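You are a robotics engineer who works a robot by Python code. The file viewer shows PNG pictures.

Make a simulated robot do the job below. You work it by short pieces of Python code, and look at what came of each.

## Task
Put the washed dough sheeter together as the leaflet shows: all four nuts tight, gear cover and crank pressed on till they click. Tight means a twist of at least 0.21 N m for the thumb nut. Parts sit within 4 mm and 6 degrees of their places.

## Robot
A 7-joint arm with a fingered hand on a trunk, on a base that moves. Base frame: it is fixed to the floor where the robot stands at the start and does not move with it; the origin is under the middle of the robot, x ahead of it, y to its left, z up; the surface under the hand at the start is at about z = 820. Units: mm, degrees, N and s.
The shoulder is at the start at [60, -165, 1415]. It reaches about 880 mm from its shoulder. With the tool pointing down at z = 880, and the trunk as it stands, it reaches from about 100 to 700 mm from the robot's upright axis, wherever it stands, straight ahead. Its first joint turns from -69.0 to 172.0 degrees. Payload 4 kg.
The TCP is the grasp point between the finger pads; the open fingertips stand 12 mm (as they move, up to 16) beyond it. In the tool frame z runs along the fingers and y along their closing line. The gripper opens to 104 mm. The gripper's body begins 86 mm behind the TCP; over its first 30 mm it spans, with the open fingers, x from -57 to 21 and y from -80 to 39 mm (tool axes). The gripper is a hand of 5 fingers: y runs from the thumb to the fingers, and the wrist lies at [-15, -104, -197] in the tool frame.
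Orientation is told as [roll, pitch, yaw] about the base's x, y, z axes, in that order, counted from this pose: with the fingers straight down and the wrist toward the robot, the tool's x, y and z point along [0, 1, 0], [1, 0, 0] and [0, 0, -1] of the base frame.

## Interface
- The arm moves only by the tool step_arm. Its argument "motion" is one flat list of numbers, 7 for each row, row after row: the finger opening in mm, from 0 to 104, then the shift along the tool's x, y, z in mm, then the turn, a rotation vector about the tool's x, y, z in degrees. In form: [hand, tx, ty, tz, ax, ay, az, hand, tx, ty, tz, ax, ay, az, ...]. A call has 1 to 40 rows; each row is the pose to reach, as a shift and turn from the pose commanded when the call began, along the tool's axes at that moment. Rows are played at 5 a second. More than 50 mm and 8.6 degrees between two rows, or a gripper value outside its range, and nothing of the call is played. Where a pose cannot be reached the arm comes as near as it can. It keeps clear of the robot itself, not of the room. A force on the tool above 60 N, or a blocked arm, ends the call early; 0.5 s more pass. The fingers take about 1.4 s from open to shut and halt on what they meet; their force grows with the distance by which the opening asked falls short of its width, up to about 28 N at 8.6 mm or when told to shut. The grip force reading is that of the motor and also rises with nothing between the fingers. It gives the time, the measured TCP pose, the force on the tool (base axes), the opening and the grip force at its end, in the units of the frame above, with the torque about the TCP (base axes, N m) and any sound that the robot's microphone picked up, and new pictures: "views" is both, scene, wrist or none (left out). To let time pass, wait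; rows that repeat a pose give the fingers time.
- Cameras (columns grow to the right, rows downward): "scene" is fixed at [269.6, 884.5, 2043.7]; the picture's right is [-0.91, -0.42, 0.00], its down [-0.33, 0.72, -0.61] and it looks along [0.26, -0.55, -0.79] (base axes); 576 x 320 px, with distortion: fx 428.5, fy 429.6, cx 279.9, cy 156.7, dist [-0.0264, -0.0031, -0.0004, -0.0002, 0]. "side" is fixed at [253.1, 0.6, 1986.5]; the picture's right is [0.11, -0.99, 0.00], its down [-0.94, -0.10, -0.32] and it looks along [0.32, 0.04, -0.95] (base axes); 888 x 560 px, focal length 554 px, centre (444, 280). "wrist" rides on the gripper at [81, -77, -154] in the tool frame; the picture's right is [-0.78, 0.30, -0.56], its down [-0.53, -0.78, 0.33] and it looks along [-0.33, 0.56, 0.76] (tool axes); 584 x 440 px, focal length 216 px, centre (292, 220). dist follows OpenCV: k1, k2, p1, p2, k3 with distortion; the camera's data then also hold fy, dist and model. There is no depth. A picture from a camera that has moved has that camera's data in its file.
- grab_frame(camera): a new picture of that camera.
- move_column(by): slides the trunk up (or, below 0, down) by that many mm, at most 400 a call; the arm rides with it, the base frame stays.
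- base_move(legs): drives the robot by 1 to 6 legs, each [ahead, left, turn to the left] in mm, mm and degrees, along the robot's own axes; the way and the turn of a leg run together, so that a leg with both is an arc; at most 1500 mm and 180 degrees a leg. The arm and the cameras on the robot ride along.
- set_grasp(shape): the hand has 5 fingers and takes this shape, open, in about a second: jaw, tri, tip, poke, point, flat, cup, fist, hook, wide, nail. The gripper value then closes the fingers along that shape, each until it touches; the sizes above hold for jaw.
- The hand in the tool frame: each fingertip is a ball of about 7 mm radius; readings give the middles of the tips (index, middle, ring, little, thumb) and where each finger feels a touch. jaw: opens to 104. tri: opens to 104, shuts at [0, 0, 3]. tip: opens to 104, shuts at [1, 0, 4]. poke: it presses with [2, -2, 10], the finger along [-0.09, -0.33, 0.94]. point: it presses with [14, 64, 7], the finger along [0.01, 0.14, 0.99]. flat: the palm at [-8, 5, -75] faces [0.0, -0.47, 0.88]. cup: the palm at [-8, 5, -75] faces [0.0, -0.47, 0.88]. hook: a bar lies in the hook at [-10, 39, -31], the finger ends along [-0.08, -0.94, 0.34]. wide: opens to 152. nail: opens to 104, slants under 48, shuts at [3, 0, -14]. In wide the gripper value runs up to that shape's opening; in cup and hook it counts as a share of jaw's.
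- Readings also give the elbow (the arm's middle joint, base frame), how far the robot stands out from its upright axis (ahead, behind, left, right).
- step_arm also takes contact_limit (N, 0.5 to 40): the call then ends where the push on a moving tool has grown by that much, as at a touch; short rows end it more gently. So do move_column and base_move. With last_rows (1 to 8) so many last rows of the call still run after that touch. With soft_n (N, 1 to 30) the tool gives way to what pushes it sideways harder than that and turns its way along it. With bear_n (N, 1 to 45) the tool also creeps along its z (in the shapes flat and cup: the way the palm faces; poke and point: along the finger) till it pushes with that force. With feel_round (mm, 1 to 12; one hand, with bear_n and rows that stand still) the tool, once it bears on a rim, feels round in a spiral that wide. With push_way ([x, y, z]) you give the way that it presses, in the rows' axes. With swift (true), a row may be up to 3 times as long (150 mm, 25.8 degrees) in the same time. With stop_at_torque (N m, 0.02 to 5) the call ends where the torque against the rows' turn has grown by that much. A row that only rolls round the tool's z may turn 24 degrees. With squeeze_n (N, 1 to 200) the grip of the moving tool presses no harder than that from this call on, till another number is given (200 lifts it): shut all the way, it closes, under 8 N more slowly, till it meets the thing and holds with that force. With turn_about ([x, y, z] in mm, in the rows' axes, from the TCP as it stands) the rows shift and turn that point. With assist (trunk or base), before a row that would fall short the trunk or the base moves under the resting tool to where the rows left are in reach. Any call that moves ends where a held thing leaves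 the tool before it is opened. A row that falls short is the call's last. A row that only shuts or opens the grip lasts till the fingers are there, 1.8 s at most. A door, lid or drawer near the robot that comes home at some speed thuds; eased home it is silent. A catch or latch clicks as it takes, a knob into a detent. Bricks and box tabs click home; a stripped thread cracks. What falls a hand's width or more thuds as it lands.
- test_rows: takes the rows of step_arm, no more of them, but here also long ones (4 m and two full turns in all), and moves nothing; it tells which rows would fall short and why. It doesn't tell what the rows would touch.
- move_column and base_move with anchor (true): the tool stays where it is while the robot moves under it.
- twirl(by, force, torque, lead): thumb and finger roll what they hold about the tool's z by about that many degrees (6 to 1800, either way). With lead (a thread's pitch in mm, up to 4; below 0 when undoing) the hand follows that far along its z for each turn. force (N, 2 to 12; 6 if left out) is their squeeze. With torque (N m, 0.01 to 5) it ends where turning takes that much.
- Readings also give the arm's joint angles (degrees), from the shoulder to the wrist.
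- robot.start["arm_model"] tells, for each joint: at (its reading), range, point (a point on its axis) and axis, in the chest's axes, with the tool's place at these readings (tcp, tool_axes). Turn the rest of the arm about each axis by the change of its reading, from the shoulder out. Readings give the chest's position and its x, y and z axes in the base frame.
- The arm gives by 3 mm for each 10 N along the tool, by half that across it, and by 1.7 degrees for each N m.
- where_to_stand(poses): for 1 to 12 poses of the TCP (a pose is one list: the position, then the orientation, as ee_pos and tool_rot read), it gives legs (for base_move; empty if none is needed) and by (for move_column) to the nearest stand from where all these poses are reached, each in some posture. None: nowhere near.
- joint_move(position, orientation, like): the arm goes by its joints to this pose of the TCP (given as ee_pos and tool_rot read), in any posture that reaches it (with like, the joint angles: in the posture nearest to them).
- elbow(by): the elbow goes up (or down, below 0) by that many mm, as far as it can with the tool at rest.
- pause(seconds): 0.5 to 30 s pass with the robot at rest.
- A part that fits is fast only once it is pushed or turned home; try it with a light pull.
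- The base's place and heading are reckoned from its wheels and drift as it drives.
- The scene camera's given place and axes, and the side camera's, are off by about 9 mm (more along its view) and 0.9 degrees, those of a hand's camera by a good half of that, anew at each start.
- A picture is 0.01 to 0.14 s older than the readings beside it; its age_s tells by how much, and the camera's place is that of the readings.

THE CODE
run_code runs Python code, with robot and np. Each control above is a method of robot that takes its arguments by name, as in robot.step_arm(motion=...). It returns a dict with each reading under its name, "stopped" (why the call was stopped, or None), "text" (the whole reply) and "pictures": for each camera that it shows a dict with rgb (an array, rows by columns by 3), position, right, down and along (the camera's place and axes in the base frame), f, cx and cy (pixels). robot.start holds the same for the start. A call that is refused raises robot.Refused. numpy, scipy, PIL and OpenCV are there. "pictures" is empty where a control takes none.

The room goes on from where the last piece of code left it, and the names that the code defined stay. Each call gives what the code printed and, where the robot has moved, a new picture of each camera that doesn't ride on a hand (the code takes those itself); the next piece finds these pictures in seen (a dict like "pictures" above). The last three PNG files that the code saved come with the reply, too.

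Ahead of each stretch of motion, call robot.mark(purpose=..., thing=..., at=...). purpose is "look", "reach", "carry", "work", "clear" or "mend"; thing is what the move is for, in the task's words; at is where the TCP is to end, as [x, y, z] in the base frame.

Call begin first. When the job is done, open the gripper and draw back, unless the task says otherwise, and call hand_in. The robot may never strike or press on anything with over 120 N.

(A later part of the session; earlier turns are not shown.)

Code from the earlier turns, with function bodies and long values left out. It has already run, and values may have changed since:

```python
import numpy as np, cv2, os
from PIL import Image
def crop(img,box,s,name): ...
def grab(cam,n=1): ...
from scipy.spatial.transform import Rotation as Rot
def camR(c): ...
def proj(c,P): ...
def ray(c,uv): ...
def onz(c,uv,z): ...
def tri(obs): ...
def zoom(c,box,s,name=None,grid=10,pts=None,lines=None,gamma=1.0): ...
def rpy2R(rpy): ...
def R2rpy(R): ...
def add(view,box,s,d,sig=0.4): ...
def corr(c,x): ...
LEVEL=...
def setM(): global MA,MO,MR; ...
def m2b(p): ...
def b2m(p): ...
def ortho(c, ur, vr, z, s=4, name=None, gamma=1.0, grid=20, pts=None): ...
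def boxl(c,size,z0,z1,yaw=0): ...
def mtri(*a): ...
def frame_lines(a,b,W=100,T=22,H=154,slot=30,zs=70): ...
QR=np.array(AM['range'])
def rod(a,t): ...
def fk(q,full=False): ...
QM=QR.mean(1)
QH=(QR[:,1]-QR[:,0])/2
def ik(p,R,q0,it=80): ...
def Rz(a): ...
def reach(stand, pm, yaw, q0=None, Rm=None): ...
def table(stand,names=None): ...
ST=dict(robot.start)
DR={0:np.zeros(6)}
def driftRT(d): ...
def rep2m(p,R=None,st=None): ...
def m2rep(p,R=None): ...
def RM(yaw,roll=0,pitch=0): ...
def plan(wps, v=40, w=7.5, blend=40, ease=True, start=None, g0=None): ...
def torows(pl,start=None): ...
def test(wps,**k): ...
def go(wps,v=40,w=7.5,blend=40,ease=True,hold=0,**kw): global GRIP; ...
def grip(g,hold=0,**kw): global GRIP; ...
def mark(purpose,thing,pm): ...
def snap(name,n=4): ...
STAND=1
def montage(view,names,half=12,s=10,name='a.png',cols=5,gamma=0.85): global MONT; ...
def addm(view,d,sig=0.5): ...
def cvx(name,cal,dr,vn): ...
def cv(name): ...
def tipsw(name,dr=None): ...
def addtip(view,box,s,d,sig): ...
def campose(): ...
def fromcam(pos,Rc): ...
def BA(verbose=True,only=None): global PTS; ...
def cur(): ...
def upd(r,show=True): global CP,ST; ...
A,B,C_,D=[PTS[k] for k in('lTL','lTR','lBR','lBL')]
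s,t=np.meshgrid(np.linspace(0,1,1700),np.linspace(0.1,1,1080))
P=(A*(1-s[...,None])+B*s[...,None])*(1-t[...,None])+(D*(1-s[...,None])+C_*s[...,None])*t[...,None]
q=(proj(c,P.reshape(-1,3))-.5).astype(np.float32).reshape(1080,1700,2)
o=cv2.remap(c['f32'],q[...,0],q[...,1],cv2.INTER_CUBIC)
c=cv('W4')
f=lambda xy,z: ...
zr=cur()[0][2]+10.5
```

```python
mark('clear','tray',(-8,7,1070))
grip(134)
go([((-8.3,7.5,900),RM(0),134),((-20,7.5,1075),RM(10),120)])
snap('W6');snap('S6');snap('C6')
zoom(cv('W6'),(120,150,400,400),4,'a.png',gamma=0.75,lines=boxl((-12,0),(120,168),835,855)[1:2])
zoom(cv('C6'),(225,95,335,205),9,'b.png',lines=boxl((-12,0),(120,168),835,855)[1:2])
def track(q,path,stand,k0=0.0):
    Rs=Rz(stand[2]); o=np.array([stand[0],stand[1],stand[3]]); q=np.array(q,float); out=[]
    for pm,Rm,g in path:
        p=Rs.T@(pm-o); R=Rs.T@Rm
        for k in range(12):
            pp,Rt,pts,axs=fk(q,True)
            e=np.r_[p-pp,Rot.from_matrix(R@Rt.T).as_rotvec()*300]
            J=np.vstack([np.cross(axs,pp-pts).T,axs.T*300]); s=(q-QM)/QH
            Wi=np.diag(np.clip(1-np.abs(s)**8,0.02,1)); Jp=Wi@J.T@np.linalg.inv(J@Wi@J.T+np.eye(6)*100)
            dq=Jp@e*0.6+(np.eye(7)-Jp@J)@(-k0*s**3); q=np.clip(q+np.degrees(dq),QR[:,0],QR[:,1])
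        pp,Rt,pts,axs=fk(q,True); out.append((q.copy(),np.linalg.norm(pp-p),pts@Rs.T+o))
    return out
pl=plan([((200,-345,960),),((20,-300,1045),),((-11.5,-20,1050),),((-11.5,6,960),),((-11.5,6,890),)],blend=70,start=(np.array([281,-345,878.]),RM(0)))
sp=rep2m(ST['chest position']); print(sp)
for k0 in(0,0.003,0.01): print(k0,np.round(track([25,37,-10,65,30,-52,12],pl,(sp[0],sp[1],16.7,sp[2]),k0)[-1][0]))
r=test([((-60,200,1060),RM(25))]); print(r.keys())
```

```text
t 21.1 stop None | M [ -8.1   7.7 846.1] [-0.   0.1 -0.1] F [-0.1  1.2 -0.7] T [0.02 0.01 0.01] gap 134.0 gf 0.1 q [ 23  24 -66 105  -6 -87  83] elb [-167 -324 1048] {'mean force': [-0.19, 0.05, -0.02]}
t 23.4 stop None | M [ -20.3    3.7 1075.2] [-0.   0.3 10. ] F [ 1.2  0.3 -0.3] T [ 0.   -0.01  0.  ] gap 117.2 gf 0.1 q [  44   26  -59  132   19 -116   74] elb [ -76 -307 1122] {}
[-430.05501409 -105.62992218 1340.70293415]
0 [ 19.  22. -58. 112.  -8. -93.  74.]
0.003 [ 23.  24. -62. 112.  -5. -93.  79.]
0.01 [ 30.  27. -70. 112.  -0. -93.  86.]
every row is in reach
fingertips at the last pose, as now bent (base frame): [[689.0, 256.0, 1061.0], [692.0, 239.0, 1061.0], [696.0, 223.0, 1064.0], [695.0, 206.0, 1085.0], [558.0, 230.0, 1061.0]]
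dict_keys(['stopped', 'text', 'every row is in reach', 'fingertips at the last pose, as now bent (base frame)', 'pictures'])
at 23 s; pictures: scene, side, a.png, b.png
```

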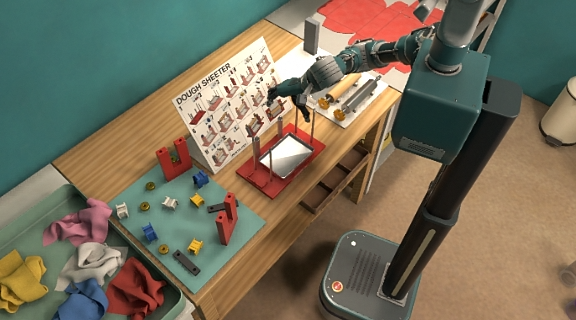

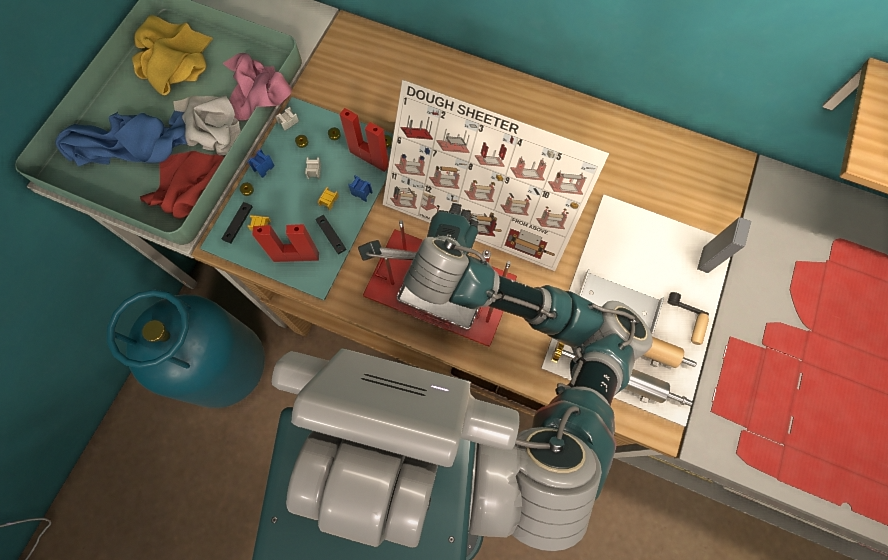

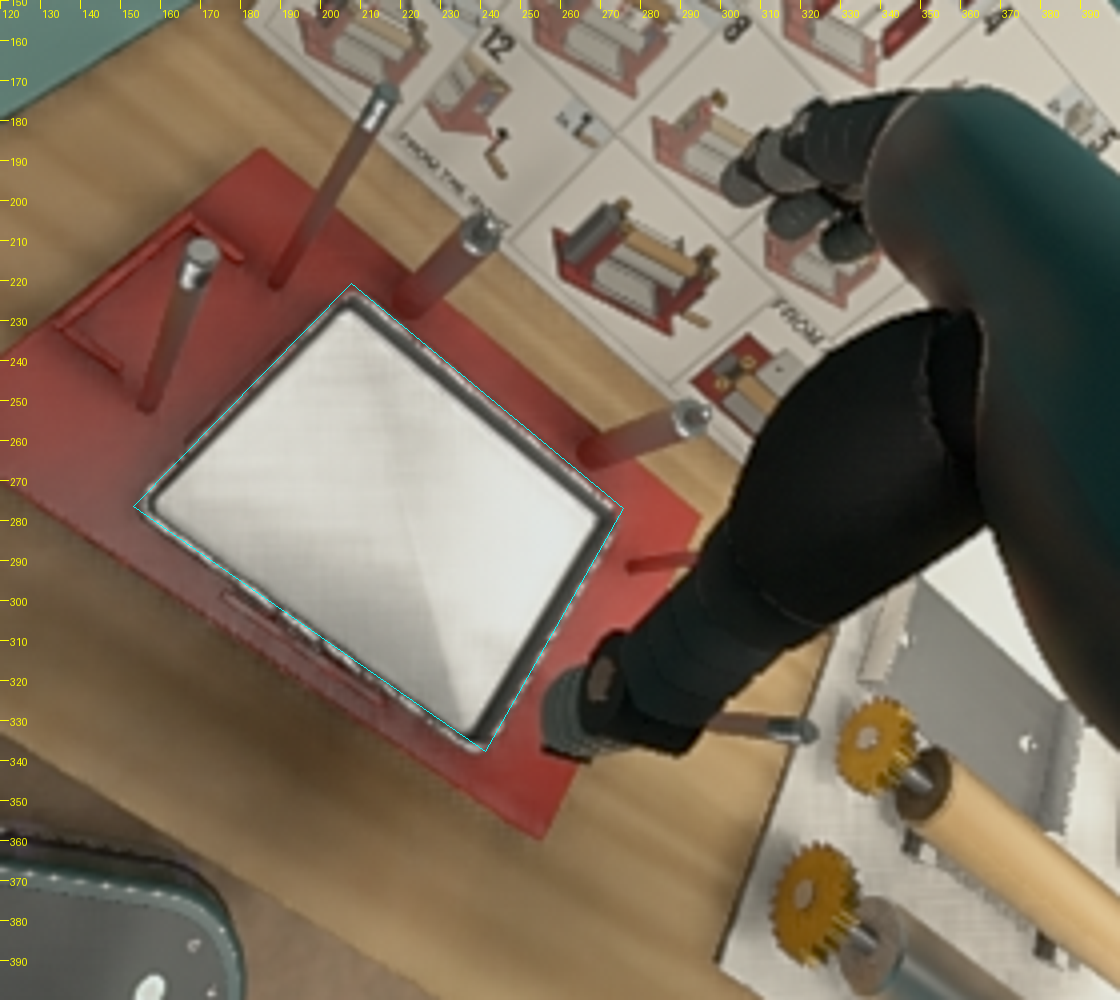

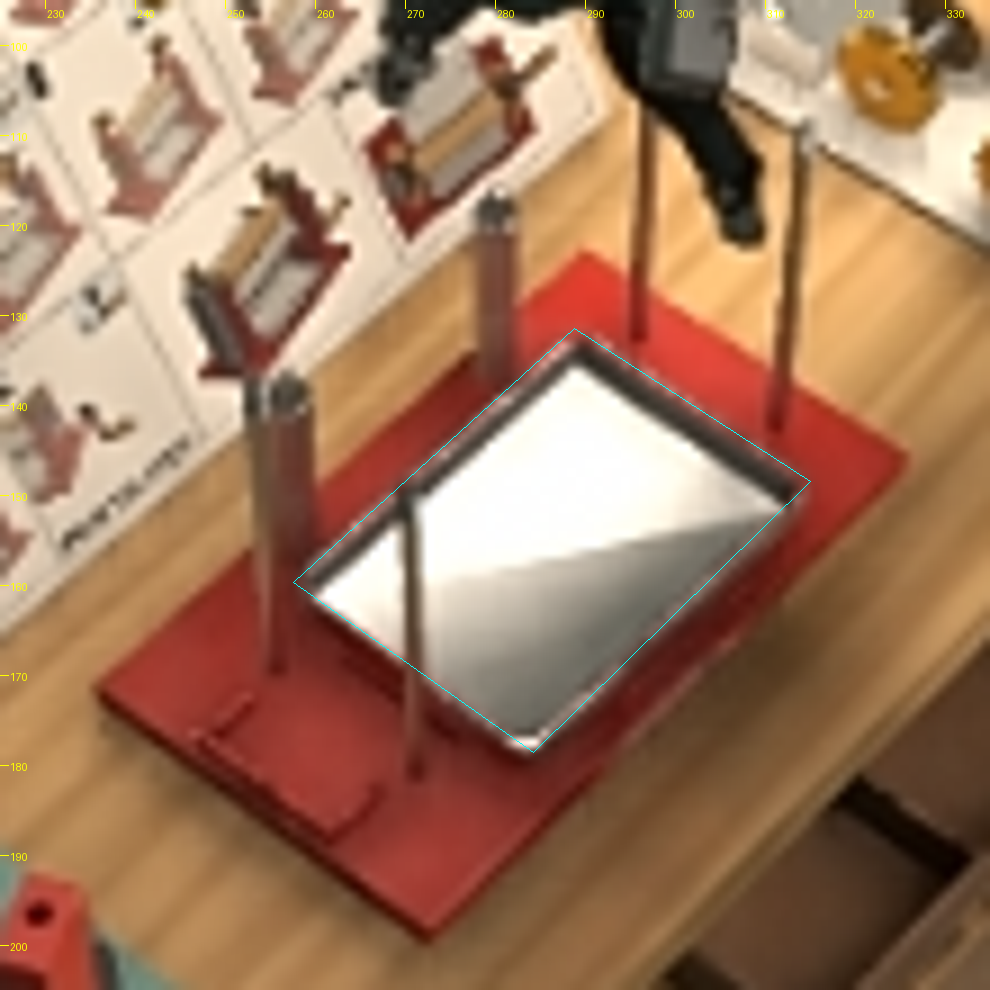

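```python
OBST=np.array([[u,v,z] for u in(-36,36) for v in(-110,110) for z in(1010,960)]+[[u,v,985] for u in(-50,50) for v in(-120,-100,100,120)]+[[0,v,985] for v in range(-90,91,30)]+[[134+(z-824)*0.565,v,z] for z in(900,960,1020,1086) for v in range(-210,211,42)],float)
def segd(P,a,b):
    t=np.clip((P-a)@(b-a)/((b-a)@(b-a)),0,1); return np.linalg.norm(P-(a+t[:,None]*(b-a)),axis=1)
def clearance(pts,extra=None):
    O=OBST if extra is None else np.vstack([OBST,extra])
    return min(segd(O,pts[1],pts[3]).min()-60,segd(O,pts[3],pts[5]).min()-48,np.linalg.norm(O-pts[3],axis=1).min()-68,segd(O,pts[5],pts[6]).min()-50)
def mystand():
    sp=rep2m(ST['chest position']); ax=np.array(ST['chest axes'][0]); a=MR.T@driftRT(DR[STAND])[0]@ax
    return (sp[0],sp[1],np.degrees(np.arctan2(a[1],a[0])),sp[2])
def swivel(q,by):
    q=np.array(q,float); p,R,pts,_=fk(q,True); z1=pts[3][2]+by
    for k in range(200):
        pp,Rt,pts,axs=fk(q,True); e=np.r_[p-pp,Rot.from_matrix(R@Rt.T).as_rotvec()*300]
        J=np.vstack([np.cross(axs,pp-pts).T,axs.T*300]); n=np.linalg.svd(J)[2][-1]
        dz=(np.cross(axs[:3],pts[3]-pts[:3])[:,2])@n[:3]
        q=np.clip(q+np.degrees(np.linalg.pinv(J)@e+n*np.clip((z1-pts[3][2])/dz,-.03,.03)),QR[:,0],QR[:,1])
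    return q
def simseq(q,stand,seq,k0=0.004):
    Rs=Rz(stand[2]); p,R=fk(q); st=(Rs@p+[stand[0],stand[1],stand[3]],Rs@R)
    for name,wps in seq:
        pl=plan(wps,start=st); o=track(q,pl,stand,k0); q=o[-1][0]; st=pl[-1][:2]
        marg=min(np.min(QH-np.abs(a[0]-QM)) for a in o)
        print(' %-6s err %4.0f clear %4.0f lim %3.0f'%(name,max(a[1] for a in o),min(clearance(a[2]) for a in o),marg),np.round(q).astype(int),np.round(o[-1][2][3]).astype(int))
    return q
def pk(p,yaw,zup=1060): return [((p[0],p[1],zup),RM(yaw)),(p,)]
def pl_(p0,p,z=1060,yaw=90): return [((p0[0],p0[1],z),),((p[0],p[1],z),RM(yaw)),(p,)]
A=(-60,333,963);B=(228,288,963);W1=(243,507,848);W2=(148,396,848)
seq=[('A',pk(A,25)),('A>R',pl_(A,(26,-110,970),1165)),('B',[((26,-110,1060),)]+pk(B,-10)),('B>L',pl_(B,(26,110,970),1165)),
('W2',[((26,110,1060),)]+pk(W2,112,1030)),('W2>R',pl_(W2,(0,-110,940),1050)),('W1',[((0,-110,1040),)]+pk(W1,65,980)),('W1>L',pl_(W1,(0,110,940),1050)),
('steel',[((0,110,1050),),((0,-200,1050),RM(30))]+pk((-45,-405,858),0,1000)),('st>M',pl_((-45,-405,858),(0,0,912),1070,0)),
('U1',[((0,0,1050),)]+pk((114,507,855),68,1030)),('U1>R',pl_((114,507,855),(0,-110,945),1060)),('U2',[((0,-110,1040),)]+pk((142,272,855),-5,1040)),('U2>L',pl_((142,272,855),(0,110,945),1060)),
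('wood',[((0,110,1050),),((0,-200,1050),RM(30))]+pk((35,-410,858),0,1000))]
print(mystand())
for stand,by in[((-412,265,12,1415),0),((-412,265,12,1330),90),((-412,265,12,1270),150)]:
    print(stand); simseq(swivel(ST['joint angles'],by),stand,seq)
```

```text
(np.float64(-430.0550140899147), np.float64(-105.6299221844982), np.float64(16.65174130321081), np.float64(1340.7029341548944))
(-412, 265, 12, 1415)
 A      err    0 clear  131 lim   2 [ 22  37 -72 124  -1 -77  65] [-174  -44 1157]
 A>R    err   31 clear   84 lim   0 [  28   82  -65   74  137  -60 -114] [-213 -198 1362]
 B      err    0 clear   97 lim  27 [ 45  26 -62  78  15 -72  73] [ -70   38 1200]
 B>L    err    0 clear   84 lim  21 [ 24  70 -54 100 103 -48 -70] [-191 -172 1300]
 W2     err    3 clear   59 lim   5 [  54   -3  -57    7   93  -64 -110] [ -54  215 1226]
 W2>R   err    0 clear   62 lim  18 [  11   80  -51   74  137  -58 -117] [-226 -199 1348]
 W1     err   48 clear   73 lim   1 [ 56 -14 -51   5  82 -30 -65] [ -69  271 1242]
 W1>L   err   43 clear   60 lim   1 [ 22  70 -58 101 102 -42 -72] [-198 -174 1297]
 steel  err   46 clear   74 lim   0 [ 170  127 -147   19   97  -52  -87] [-280 -155 1220]
 st>M   err   28 clear   58 lim   0 [  74   76 -139  113  -14  -42  122] [-169 -181 1376]
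 U1     err    0 clear   70 lim  10 [  63    3 -117   49   88  -15   -4] [ -28  183 1252]
 U1>R   err    0 clear   65 lim  13 [  61   82 -111   75  151  -53 -124] [-200 -195 1380]
 U2     err    0 clear   71 lim  16 [ 45  31 -88  80  11 -60  95] [ -78    8 1205]
 U2>L   err    0 clear   65 lim  23 [ 48  73 -91 102 113 -33 -76] [-167 -173 1337]
 wood   err  265 clear   78 lim   0 [ 38  47 -57   2 157 -62 -98] [-116  -77 1229]
(-412, 265, 12, 1330)
 A      err    0 clear  105 lim   1 [ 52  40 -92 136  14 -87  83] [ -69  -35 1163]
 A>R    err   34 clear   84 lim   0 [  53   91  -84   83  136  -65 -107] [-238 -209 1325]
 B      err    0 clear   97 lim  28 [ 60  33 -75  88  29 -78  79] [ -32   12 1187]
 B>L    err    0 clear   84 lim  19 [ 43  79 -67 110 109 -49 -64] [-190 -189 1276]
 W2     err    0 clear   57 lim  29 [ 54  14 -68  46  96 -65 -84] [ -37  113 1142]
 W2>R   err    0 clear   62 lim  24 [  34   92  -72   85  140  -59 -112] [-241 -210 1330]
 W1     err    6 clear   73 lim   5 [ 62 -12 -59   7  82 -39 -54] [ -49  266 1184]
 W1>L   err    1 clear   60 lim   6 [ 31  79 -60 112 106 -45 -65] [-202 -192 1266]
 steel  err    2 clear   74 lim   0 [ 152  124 -144   42  104  -51  -68] [-327 -177 1166]
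 st>M   err    0 clear   58 lim   5 [  88   92 -137  126    6  -41   93] [-249 -212 1317]
 U1     err    0 clear   70 lim   4 [  68   12 -106   68   68  -27   13] [  -6  137 1200]
 U1>R   err    0 clear   65 lim  26 [  68   93 -104   86  138  -60 -111] [-248 -212 1326]
 U2     err    0 clear   51 lim  20 [ 52  37 -88  95  18 -70  92] [ -62  -19 1160]
 U2>L   err    0 clear   61 lim  17 [ 53  81 -84 112 110 -42 -66] [-192 -191 1288]
 wood   err   51 clear   78 lim   0 [  59   88 -119   52  164  -26  -84] [-230 -207 1308]
(-412, 265, 12, 1270)
 A      err    8 clear  117 lim   0 [ 71  39 -99 141  27 -89  92] [ -25  -20 1177]
 A>R    err   15 clear   84 lim   0 [  69   95  -89   88  132  -72 -100] [-260 -214 1276]
 B      err    0 clear   97 lim  27 [ 71  35 -82  92  38 -81  82] [ -14    2 1180]
 B>L    err    0 clear   84 lim  19 [ 56  83 -72 114 112 -54 -60] [-197 -195 1242]
 W2     err    0 clear   37 lim  27 [ 59  20 -72  58  99 -66 -75] [ -22   84 1110]
 W2>R   err    0 clear   44 lim  27 [  48   98  -77   91  137  -65 -106] [-266 -214 1292]
 W1     err    0 clear   73 lim  22 [ 63  -1 -69  32  77 -44 -31] [ -25  206 1123]
 W1>L   err    0 clear   60 lim  23 [ 41  84 -63 117 109 -49 -61] [-210 -199 1238]
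 steel  err    0 clear   74 lim   1 [ 112  108 -146   54  150  -38  -74] [-333 -216 1221]
 st>M   err    0 clear   58 lim   3 [ 37  99 -79 133  17 -42  87] [-267 -214 1301]
 U1     err    0 clear   -8 lim   2 [ 52  14 -70  76  52 -52   0] [ -46  114 1069]
 U1>R   err    0 clear   -4 lim  25 [  38   98  -69   91  139  -64 -107] [-264 -213 1301]
 U2     err    0 clear   -3 lim  15 [ 39  36 -62 103  15 -81  75] [ -99  -24 1057]
 U2>L   err    0 clear    6 lim  11 [ 28  83 -48 117 108 -52 -60] [-215 -200 1230]
 wood   err   30 clear   78 lim   0 [ 102   94 -147   51  164  -32  -76] [-259 -213 1253]
at 23 s; pictures: none, as the robot has not moved
```

```python
seq=[('A',[((-60,333,1020),RM(25)),(A,)]),('A>R',[((-60,333,1030),),((-10,220,1165),RM(60)),((26,-110,1165),RM(90))]),('A dn',[((26,-110,970),)]),('B',[((26,-110,1060),),((100,120,1070),RM(40))]+pk(B,-10,1040)),('B>L',[((228,288,1030),),((120,250,1165),RM(40)),((26,110,1165),RM(90)),((26,110,970),)]),
('W2',[((26,110,1060),)]+pk(W2,112,1030)),('W2>R',pl_(W2,(0,-110,940),1050)),('W1',[((0,-110,1040),)]+pk(W1,65,980)),('W1>L',pl_(W1,(0,110,940),1050))]
for stand,by in[((-412,270,16.6,1340),0),((-412,270,16.6,1340),70),((-412,270,16.6,1400),40),((-412,270,16.6,1300),110)]:
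    print(stand,by); simseq(swivel(ST['joint angles'],by),stand,seq)
```

```text
(-412, 270, 16.6, 1340) 0
 A      err    0 clear   55 lim   2 [ 25  43 -67 137   6 -88  67] [-134  -40 1106]
 A>R    err   26 clear   85 lim   0 [ 53 108 -62  90 138 -83 -94] [-277 -200 1401]
 A dn   err    0 clear   84 lim  21 [  49   96  -86   82  143  -62 -113] [-221 -195 1352]
 B      err    0 clear   97 lim  22 [ 51  37 -64  90  24 -80  76] [ -39   15 1171]
 B>L    err    0 clear   84 lim  22 [ 36  85 -65 110 114 -44 -70] [-180 -179 1308]
 W2     err    0 clear   57 lim  28 [ 51  21 -65  51  94 -65 -83] [ -33  109 1143]
 W2>R   err    0 clear   62 lim  15 [  36   96  -81   84  149  -56 -120] [-218 -194 1356]
 W1     err    0 clear   73 lim  15 [ 59  -2 -61  17  81 -39 -47] [ -36  248 1173]
 W1>L   err    0 clear   60 lim  24 [ 30  85 -65 112 113 -38 -71] [-184 -181 1306]
(-412, 270, 16.6, 1340) 70
 A      err    0 clear  106 lim   3 [ 45  46 -87 137  10 -86  82] [ -73  -36 1164]
 A>R    err   28 clear  110 lim   0 [ 71 106 -74  90 132 -88 -90] [-279 -204 1371]
 A dn   err    0 clear   84 lim  23 [  63   96  -99   82  141  -63 -112] [-225 -196 1345]
 B      err    0 clear   97 lim  23 [ 59  39 -76  90  30 -76  83] [ -23    9 1205]
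 B>L    err    0 clear   84 lim  22 [ 49  85 -79 110 115 -43 -70] [-176 -179 1314]
 W2     err    0 clear   57 lim  28 [ 54  22 -72  51 101 -62 -83] [ -25  106 1156]
 W2>R   err    0 clear   62 lim  16 [  43   96  -88   84  148  -57 -119] [-221 -195 1353]
 W1     err    0 clear   73 lim  15 [ 59  -2 -65  17  85 -38 -47] [ -34  248 1175]
 W1>L   err    0 clear   60 lim  24 [ 35  85 -71 112 113 -38 -72] [-182 -181 1308]
(-412, 270, 16.6, 1400) 40
 A      err    0 clear  136 lim   5 [ 33  45 -83 129   1 -79  78] [-110  -42 1187]
 A>R    err    3 clear  138 lim   0 [ 63 105 -78  90 135 -78 -97] [-271 -203 1436]
 A dn   err    0 clear   84 lim  15 [  54   89  -99   76  149  -58 -121] [-194 -186 1384]
 B      err    0 clear   97 lim  17 [ 52  36 -74  84  24 -71  83] [ -37   22 1230]
 B>L    err    0 clear   84 lim  22 [ 42  80 -78 104 116 -38 -76] [-161 -168 1345]
 W2     err    0 clear   57 lim  30 [ 51  13 -70  32 103 -61 -96] [ -38  153 1196]
 W2>R   err    0 clear   62 lim  11 [  30   88  -81   76  153  -54 -126] [-195 -186 1377]
 W1     err   45 clear   73 lim   1 [ 58 -10 -57   3  92 -33 -68] [ -56  289 1234]
 W1>L   err   19 clear   60 lim   2 [ 28  79 -70 104 113 -34 -77] [-171 -169 1331]
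(-412, 270, 16.6, 1300) 110
 A      err    6 clear  110 lim   0 [ 58  46 -94 142  18 -89  88] [ -40  -26 1167]
 A>R    err   38 clear  115 lim   0 [ 81 105 -74  89 130 -95 -84] [-276 -205 1318]
 A dn   err    0 clear   84 lim  22 [  73   99 -100   86  136  -68 -106] [-246 -201 1309]
 B      err    0 clear   97 lim  22 [ 66  41 -80  94  35 -79  84] [ -13    3 1196]
 B>L    err    0 clear   84 lim  23 [ 57  88 -81 113 116 -47 -67] [-187 -184 1289]
 W2     err    0 clear   56 lim  27 [ 57  26 -74  58 102 -62 -77] [ -15   86 1135]
 W2>R   err    0 clear   61 lim  21 [  52  100  -90   88  143  -61 -114] [-243 -199 1327]
 W1     err    0 clear   73 lim  22 [ 61   6 -71  35  80 -41 -31] [ -17  203 1140]
 W1>L   err    0 clear   60 lim  22 [ 41  89 -72 116 114 -41 -69] [-193 -186 1288]
at 23 s; pictures: none, as the robot has not moved
```

```python
def drive(u,v):
    global STAND
    s=mystand(); bp=rep2m([ST['robot x, y, heading'][0],ST['robot x, y, heading'][1],0]); d=Rz(s[2]).T@np.array([u-bp[0],v-bp[1],0])
    r=robot.base_move(legs=[[round(d[0]),round(d[1]),0]])
    n=max(DR)+1; DR[n]=DR[STAND].copy(); STAND=n
    upd(r); print('stand',np.round(mystand(),1)); return r
mark('reach','first side frame',(-60,333,968))
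drive(-414,272)
upd(robot.set_grasp(shape='tri')); GRIP=104; print(ST['fingertips'])
snap('W7');snap('S7');snap('C7')
zoom(cv('W7'),(0,0,584,440),2.4,'a.png',grid=20,pts=list(PTS.values()))
```

```text
t 26.3 stop None | M [  -7.7  382.2 1073.9] [-0.   0.3 10. ] F [ 0.2 -0.5 -0.5] T [ 0.02 -0.02  0.02] gap 118.8 gf 0.1 q [  44   26  -59  132   19 -116   74] elb [ -63   69 1123] {}
stand [-418.   273.4   16.6 1341.1]
t 27.2 stop None | M [  -8.   381.8 1074. ] [-0.   0.3 10. ] F [-0.9  1.4  0.6] T [ 0.02  0.03 -0.06] gap 97.3 gf 0.1 q [  44   26  -59  132   19 -116   74] elb [ -63   69 1123] {}
[[8.1, 57.4, 3.2], [-8.1, 58.9, 4.3], [-25.0, -7.6, -51.9], [-36.5, -9.4, -57.4], [0.3, -59.3, 1.1]]
at 28 s; pictures: scene, side, a.png
```

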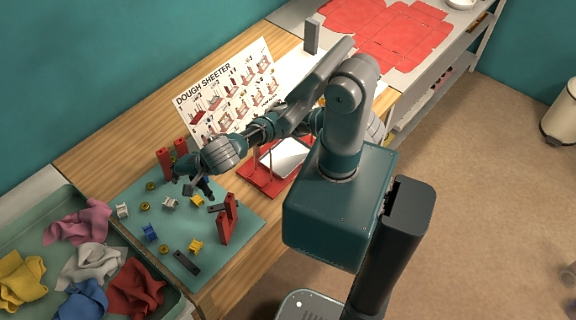

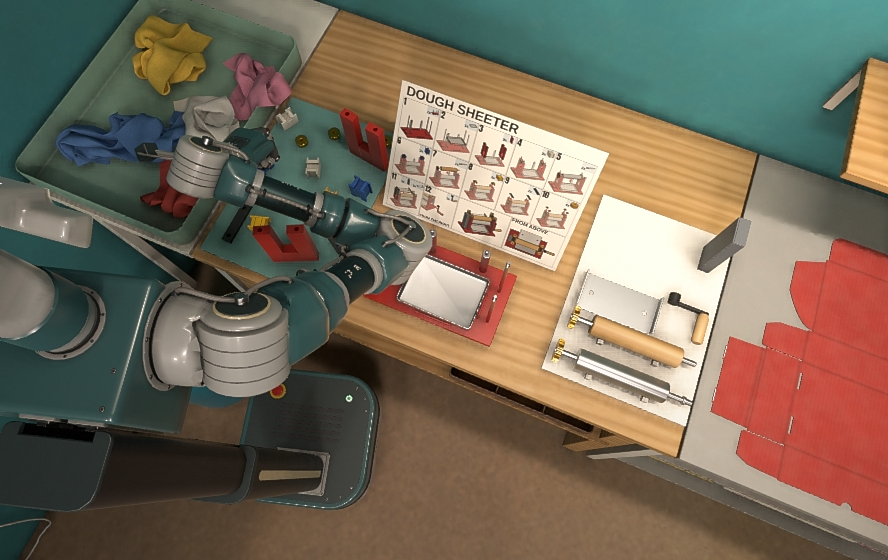

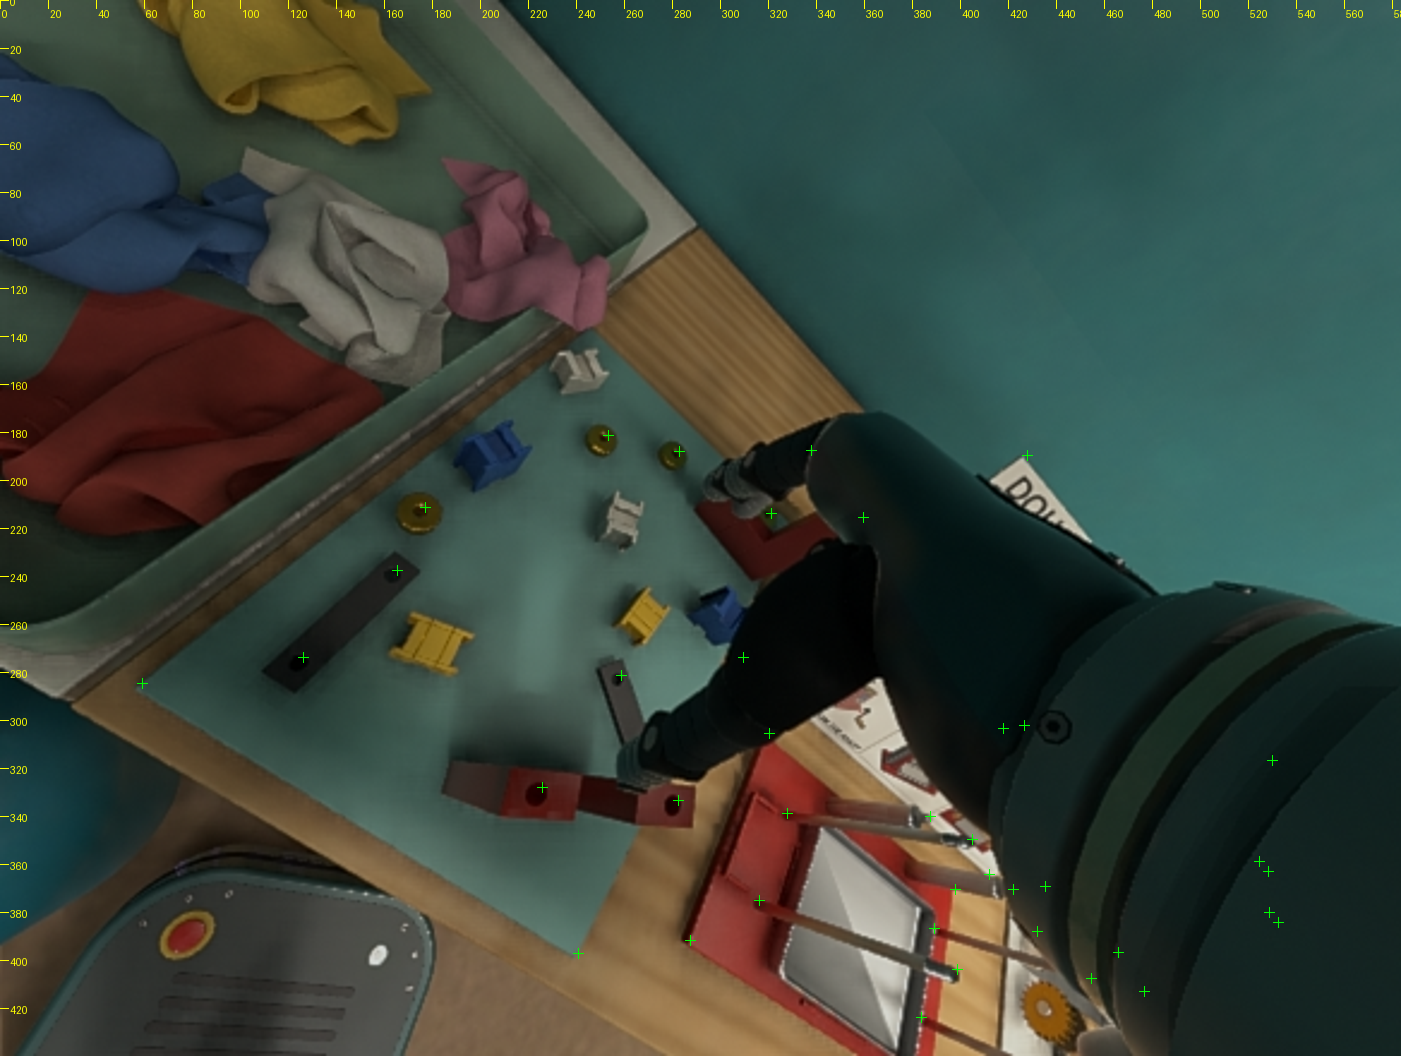

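```python
montage('W7',['A1','A2','N1','N2','N3','K1a','K1b','K2a','gFL','gFR','bFL','rFL','tFL','tBL','lTL'],name='a.png',gamma=0.6)
montage('W6',['bBL','bFR','bBR','tBL','tFL','tFR','pL','pR','rBL','rFL','rBR','wFL','hR','lBL','lTL','gFR'],name='b.png',gamma=0.8)
zoom(cv('W7'),(150,130,320,300),7,'c.png',gamma=0.6)
```

```text
at 28 s; pictures: a.png, b.png, c.png
```

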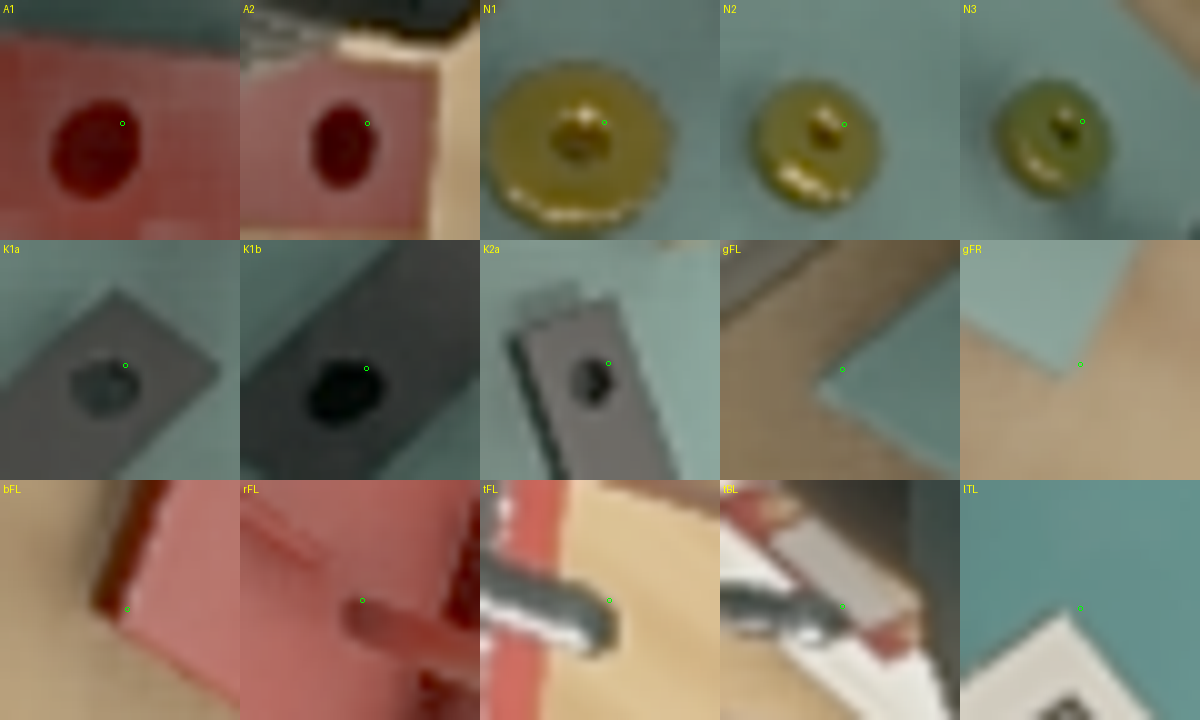

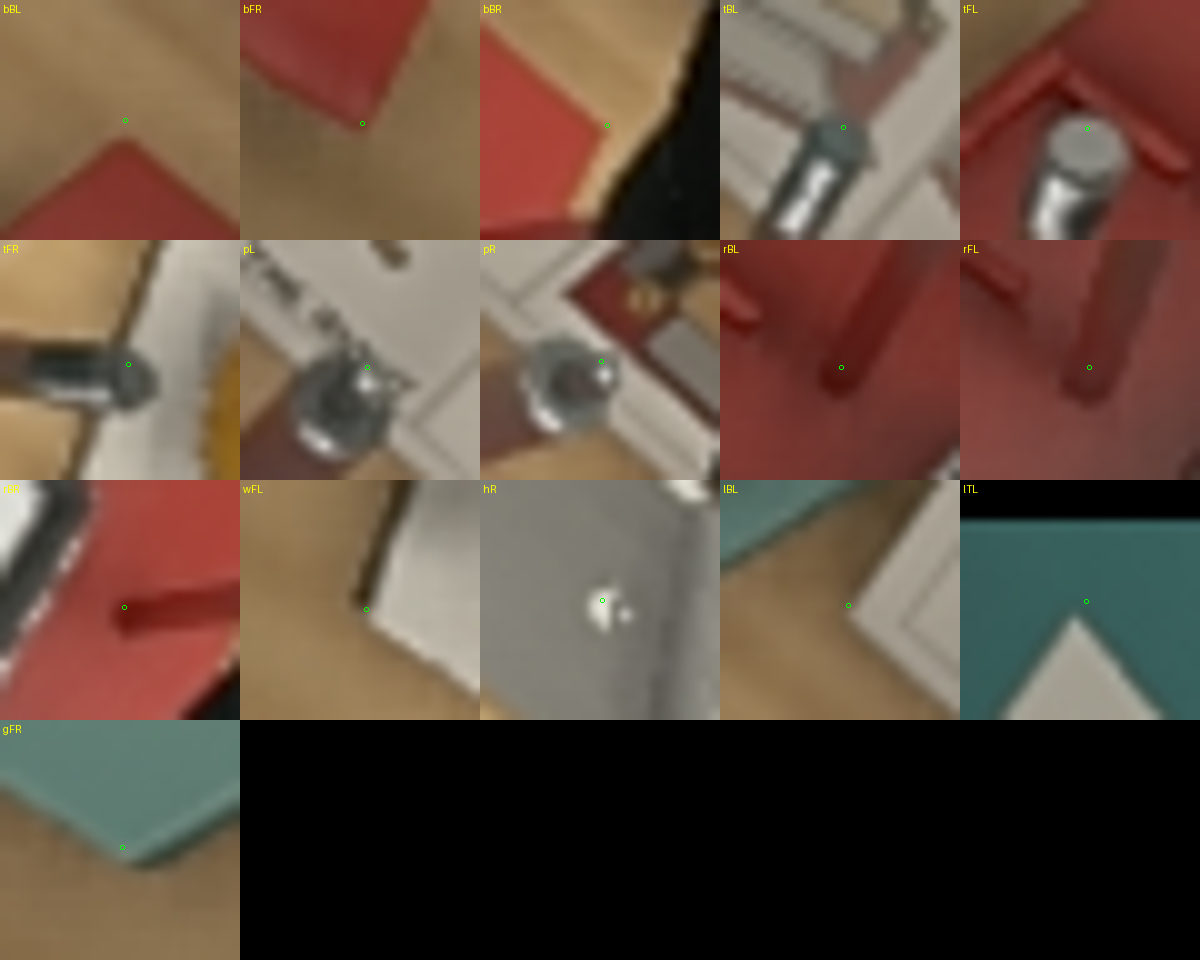

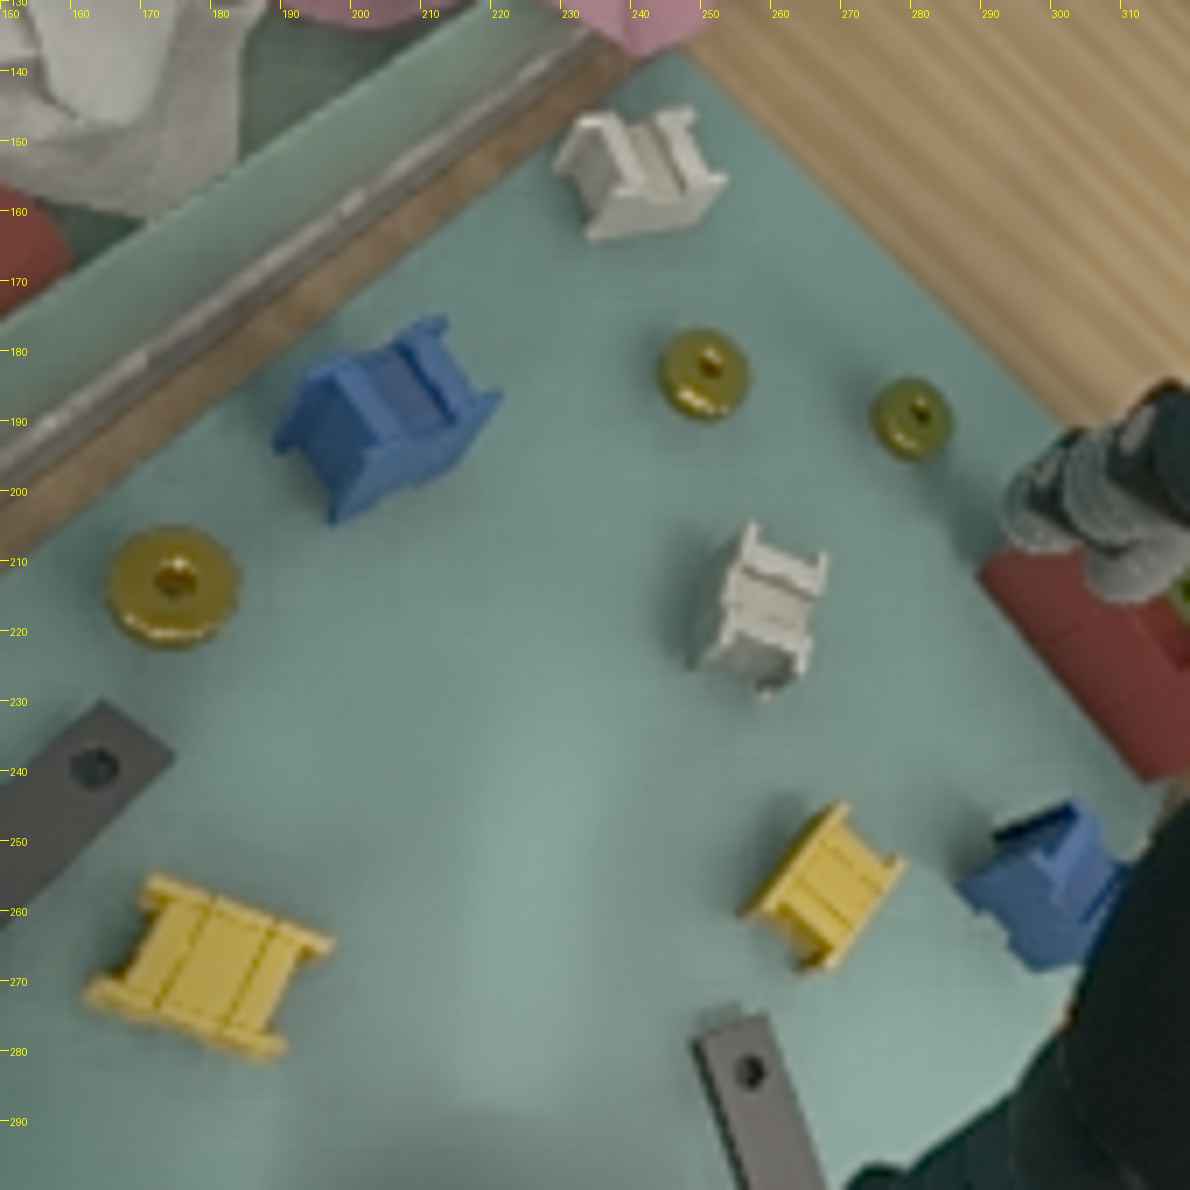

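```python
addm('W7',dict(A1=(96,149),A2=(344,146),N1=(583,137),N2=(827,130),N3=(1067,127),K1a=(105,387),K1b=(345,392),K2a=(592,382),gFL=(812,389),gFR=(1062,381),bFL=(116,622),rFL=(362,620),tFL=(607,631),tBL=(841,625),lTL=(1064,608)),0.5)
addm('W6',dict(bBL=(124,133),bFR=(364,134),bBR=(609,132),tBL=(840,140),tFL=(1087,148),tFR=(132,381),pL=(365,378),pR=(602,373),rBL=(840,377),rFL=(1085,381),rBR=(126,619),wFL=(367,620),hR=(606,609),lBL=(846,616),lTL=(1074,613),gFR=(126,858)),0.5)
LEVEL.append(['K1a','K1b','K2a'])
BA(only=['W7']); print(cur()[0])
def frame_lines(c,yaw,z0,W=100,T=20,H=150,slot=30,zs=55):
    e=Rz(yaw)[:,0]; c=np.array([c[0],c[1],0.]); L=[]
    for s in(1,-1): L+=boxl(c+s*e*(W+slot)/4,((W-slot)/2,T),z0,z0+H,yaw)
    return L+boxl(c,(slot,T),z0,z0+zs,yaw)
def fpose(a,b):
    a=b2m(PTS[a]);b=b2m(PTS[b]); d=b-a; return (a+b)/2,np.degrees(np.arctan2(d[1],d[0]))
FA=fpose('A2','A1'); FB=fpose('B2','B1'); print(FA,FB)
zoom(cv('W7'),(170,295,310,365),8,'a.png',gamma=0.6,lines=frame_lines(*FA,828))
```

```text
cost 41.8 467 MO [623.5  27.6   0. ] -16.51
{'S': [-4.93, 6.56, 5.12, -0.07, -0.67, -0.26], 'C': [5.73, -6.46, 12.09, 0.46, -0.76, -0.6], 'W': [1.92, 3.66, -10.65, 0.28, 0.18, 0.1]} sdW [0.69 0.81 1.17 0.11 0.1  0.11]
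DR {0: [0.0, 0.0, 0.0, 0.0, 0.0, 0.0], 1: [-0.53, -1.66, 0.06, 0.01, 0.01, 0.1], 2: [0.63, -3.72, 0.09, 0.01, -0.0, -0.06]}
VN {'W0': [0.2, -0.1, -0.2, 0.0, 0.0, 0.0], 'W1': [-0.2, 0.1, 0.6, -0.0, -0.0, -0.0], 'W2': [0.0, 0.1, 0.1, -0.0, 0.0, 0.0], 'W3': [-0.6, 0.4, -0.1, 0.0, 0.0, 0.0], 'W4': [0.3, 0.4, -0.3, 0.1, -0.0, 0.0], 'W7': [0.2, -0.1, -0.2, -0.0, 0.0, -0.0], 'W6': [0.2, -0.6, 0.0, -0.1, -0.0, -0.0]}
A1 [-74.2 366.2 979.4] [('W7', [-0.1, 0.0])]
A2 [-44.4 300.9 979.3] [('W7', [0.1, 0.0])]
K1a [ -1.4 492.3 840.2] [('W7', [-0.1, -0.3])]
K1b [-72.8 492.2 840.2] [('W7', [-0.2, -0.2])]
K2a [ 37.7 315.7 840.1] [('W7', [0.3, -0.2])]
N1 [ 43.3 510.2 846.4] [('W7', [-0.0, -0.0])]
N2 [204.9 452.5 846.4] [('W7', [0.1, 0.1])]
N3 [252.9 390.5 846.4] [('W7', [0.2, 0.0])]
bFL [-84.3 158.6 835.3] [('W4', [-0.1, -0.2]), ('W7', [0.2, 0.4])]
gFL [-122.8  540.6  827.8] [('W7', [-0.0, 0.2])]
gFR [-124.5  234.3  827.7] [('W7', [0.3, 0.1]), ('W6', [-0.1, 0.1])]
lTL [ 283.2  210.6 1085.7] [('W7', [0.3, 0.2]), ('W6', [0.2, -0.0])]
rFL [-35.8 109.7 835.5] [('W4', [-0.2, 0.3]), ('W7', [-0.6, -0.2]), ('W6', [0.4, -0.0])]
tBL [  35.8  109.5 1010.9] [('W7', [-0.2, -0.0]), ('W6', [0.1, -0.1])]
tFL [ -35.9  109.6 1010.9] [('W4', [0.5, -0.1]), ('W7', [-0.0, -0.2]), ('W6', [-0.2, -0.1])]
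[  -3.81497907  380.41394816 1074.13788322]
(array([-59.32110584, 333.58068698, 979.33274775]), np.float64(114.54302395793997)) (array([228.21900017, 288.55084932, 979.339937  ]), np.float64(80.43996852855832))
at 28 s; pictures: a.png
```

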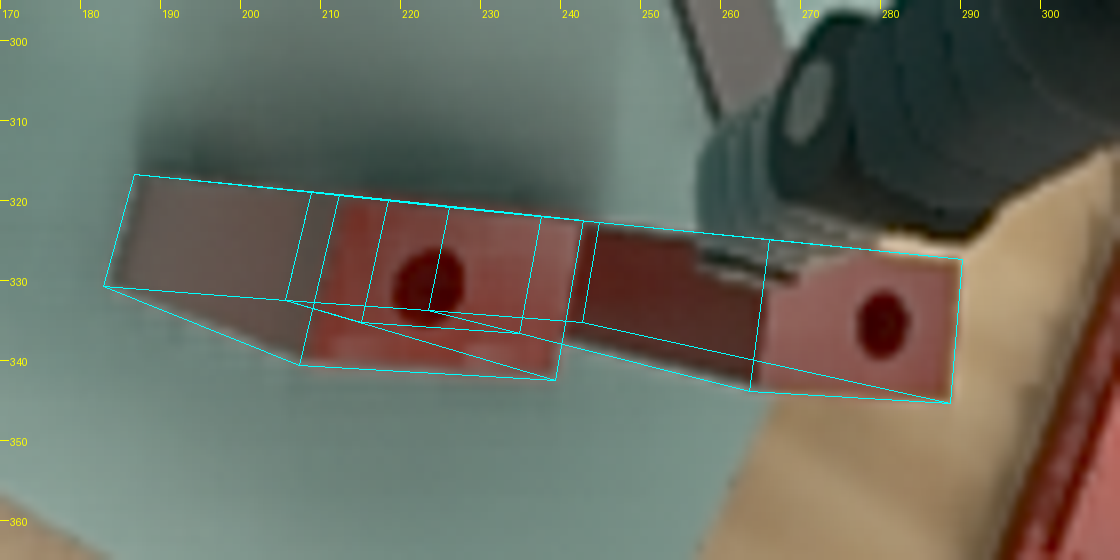

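```python
def fgrasp(F,off=27): 
    yaw=F[1]-90; p=F[0]-off*Rz(F[1])[:,0]; return np.array([p[0],p[1],963.]),yaw
g,yaw=fgrasp(FA)
mark('reach','first side frame',g)
go([(g+[0,0,45],RM(yaw),55),(g,RM(yaw),48)],v=28,blend=30)
grip(0,squeeze_n=25); print(ST['fingertips'])
snap('W8')
zoom(cv('W8'),(130,180,360,400),5,'a.png',gamma=0.6,lines=frame_lines(*FA,828,H=151),pts=tipsw('W8'))
```

```text
t 30.6 stop None | M [-47.1 310.2 965. ] [ 0.1 -0.2 24.4] F [ 0.7 -0.5 -0.9] T [0.02 0.01 0.05] gap 45.5 gf 0.1 q [ 27  48 -67 138   9 -85  68] elb [-133  -64 1129] {}
t 33.0 stop None | M [-46.8 308.9 964.2] [ 0.1 -0.2 24.4] F [ 0.1 -1.2  0.7] T [-0.04  0.03 -0.03] gap 13.4 gf 24.8 q [ 27  48 -67 138   9 -85  68] elb [-134  -66 1129] {'mean force': [-0.09, -0.16, 0.18], 'touch': [[8.2, 8.5, 3.0], [-7.4, 8.1, 3.2], None, None, [1.6, -12.3, 3.0]]}
[[7.5, 11.3, 3.4], [-6.6, 12.6, 3.1], [-24.3, -7.4, -61.0], [-36.1, -7.3, -67.3], [0.7, -16.8, 3.2]]
at 33 s; pictures: scene, side, a.png
```

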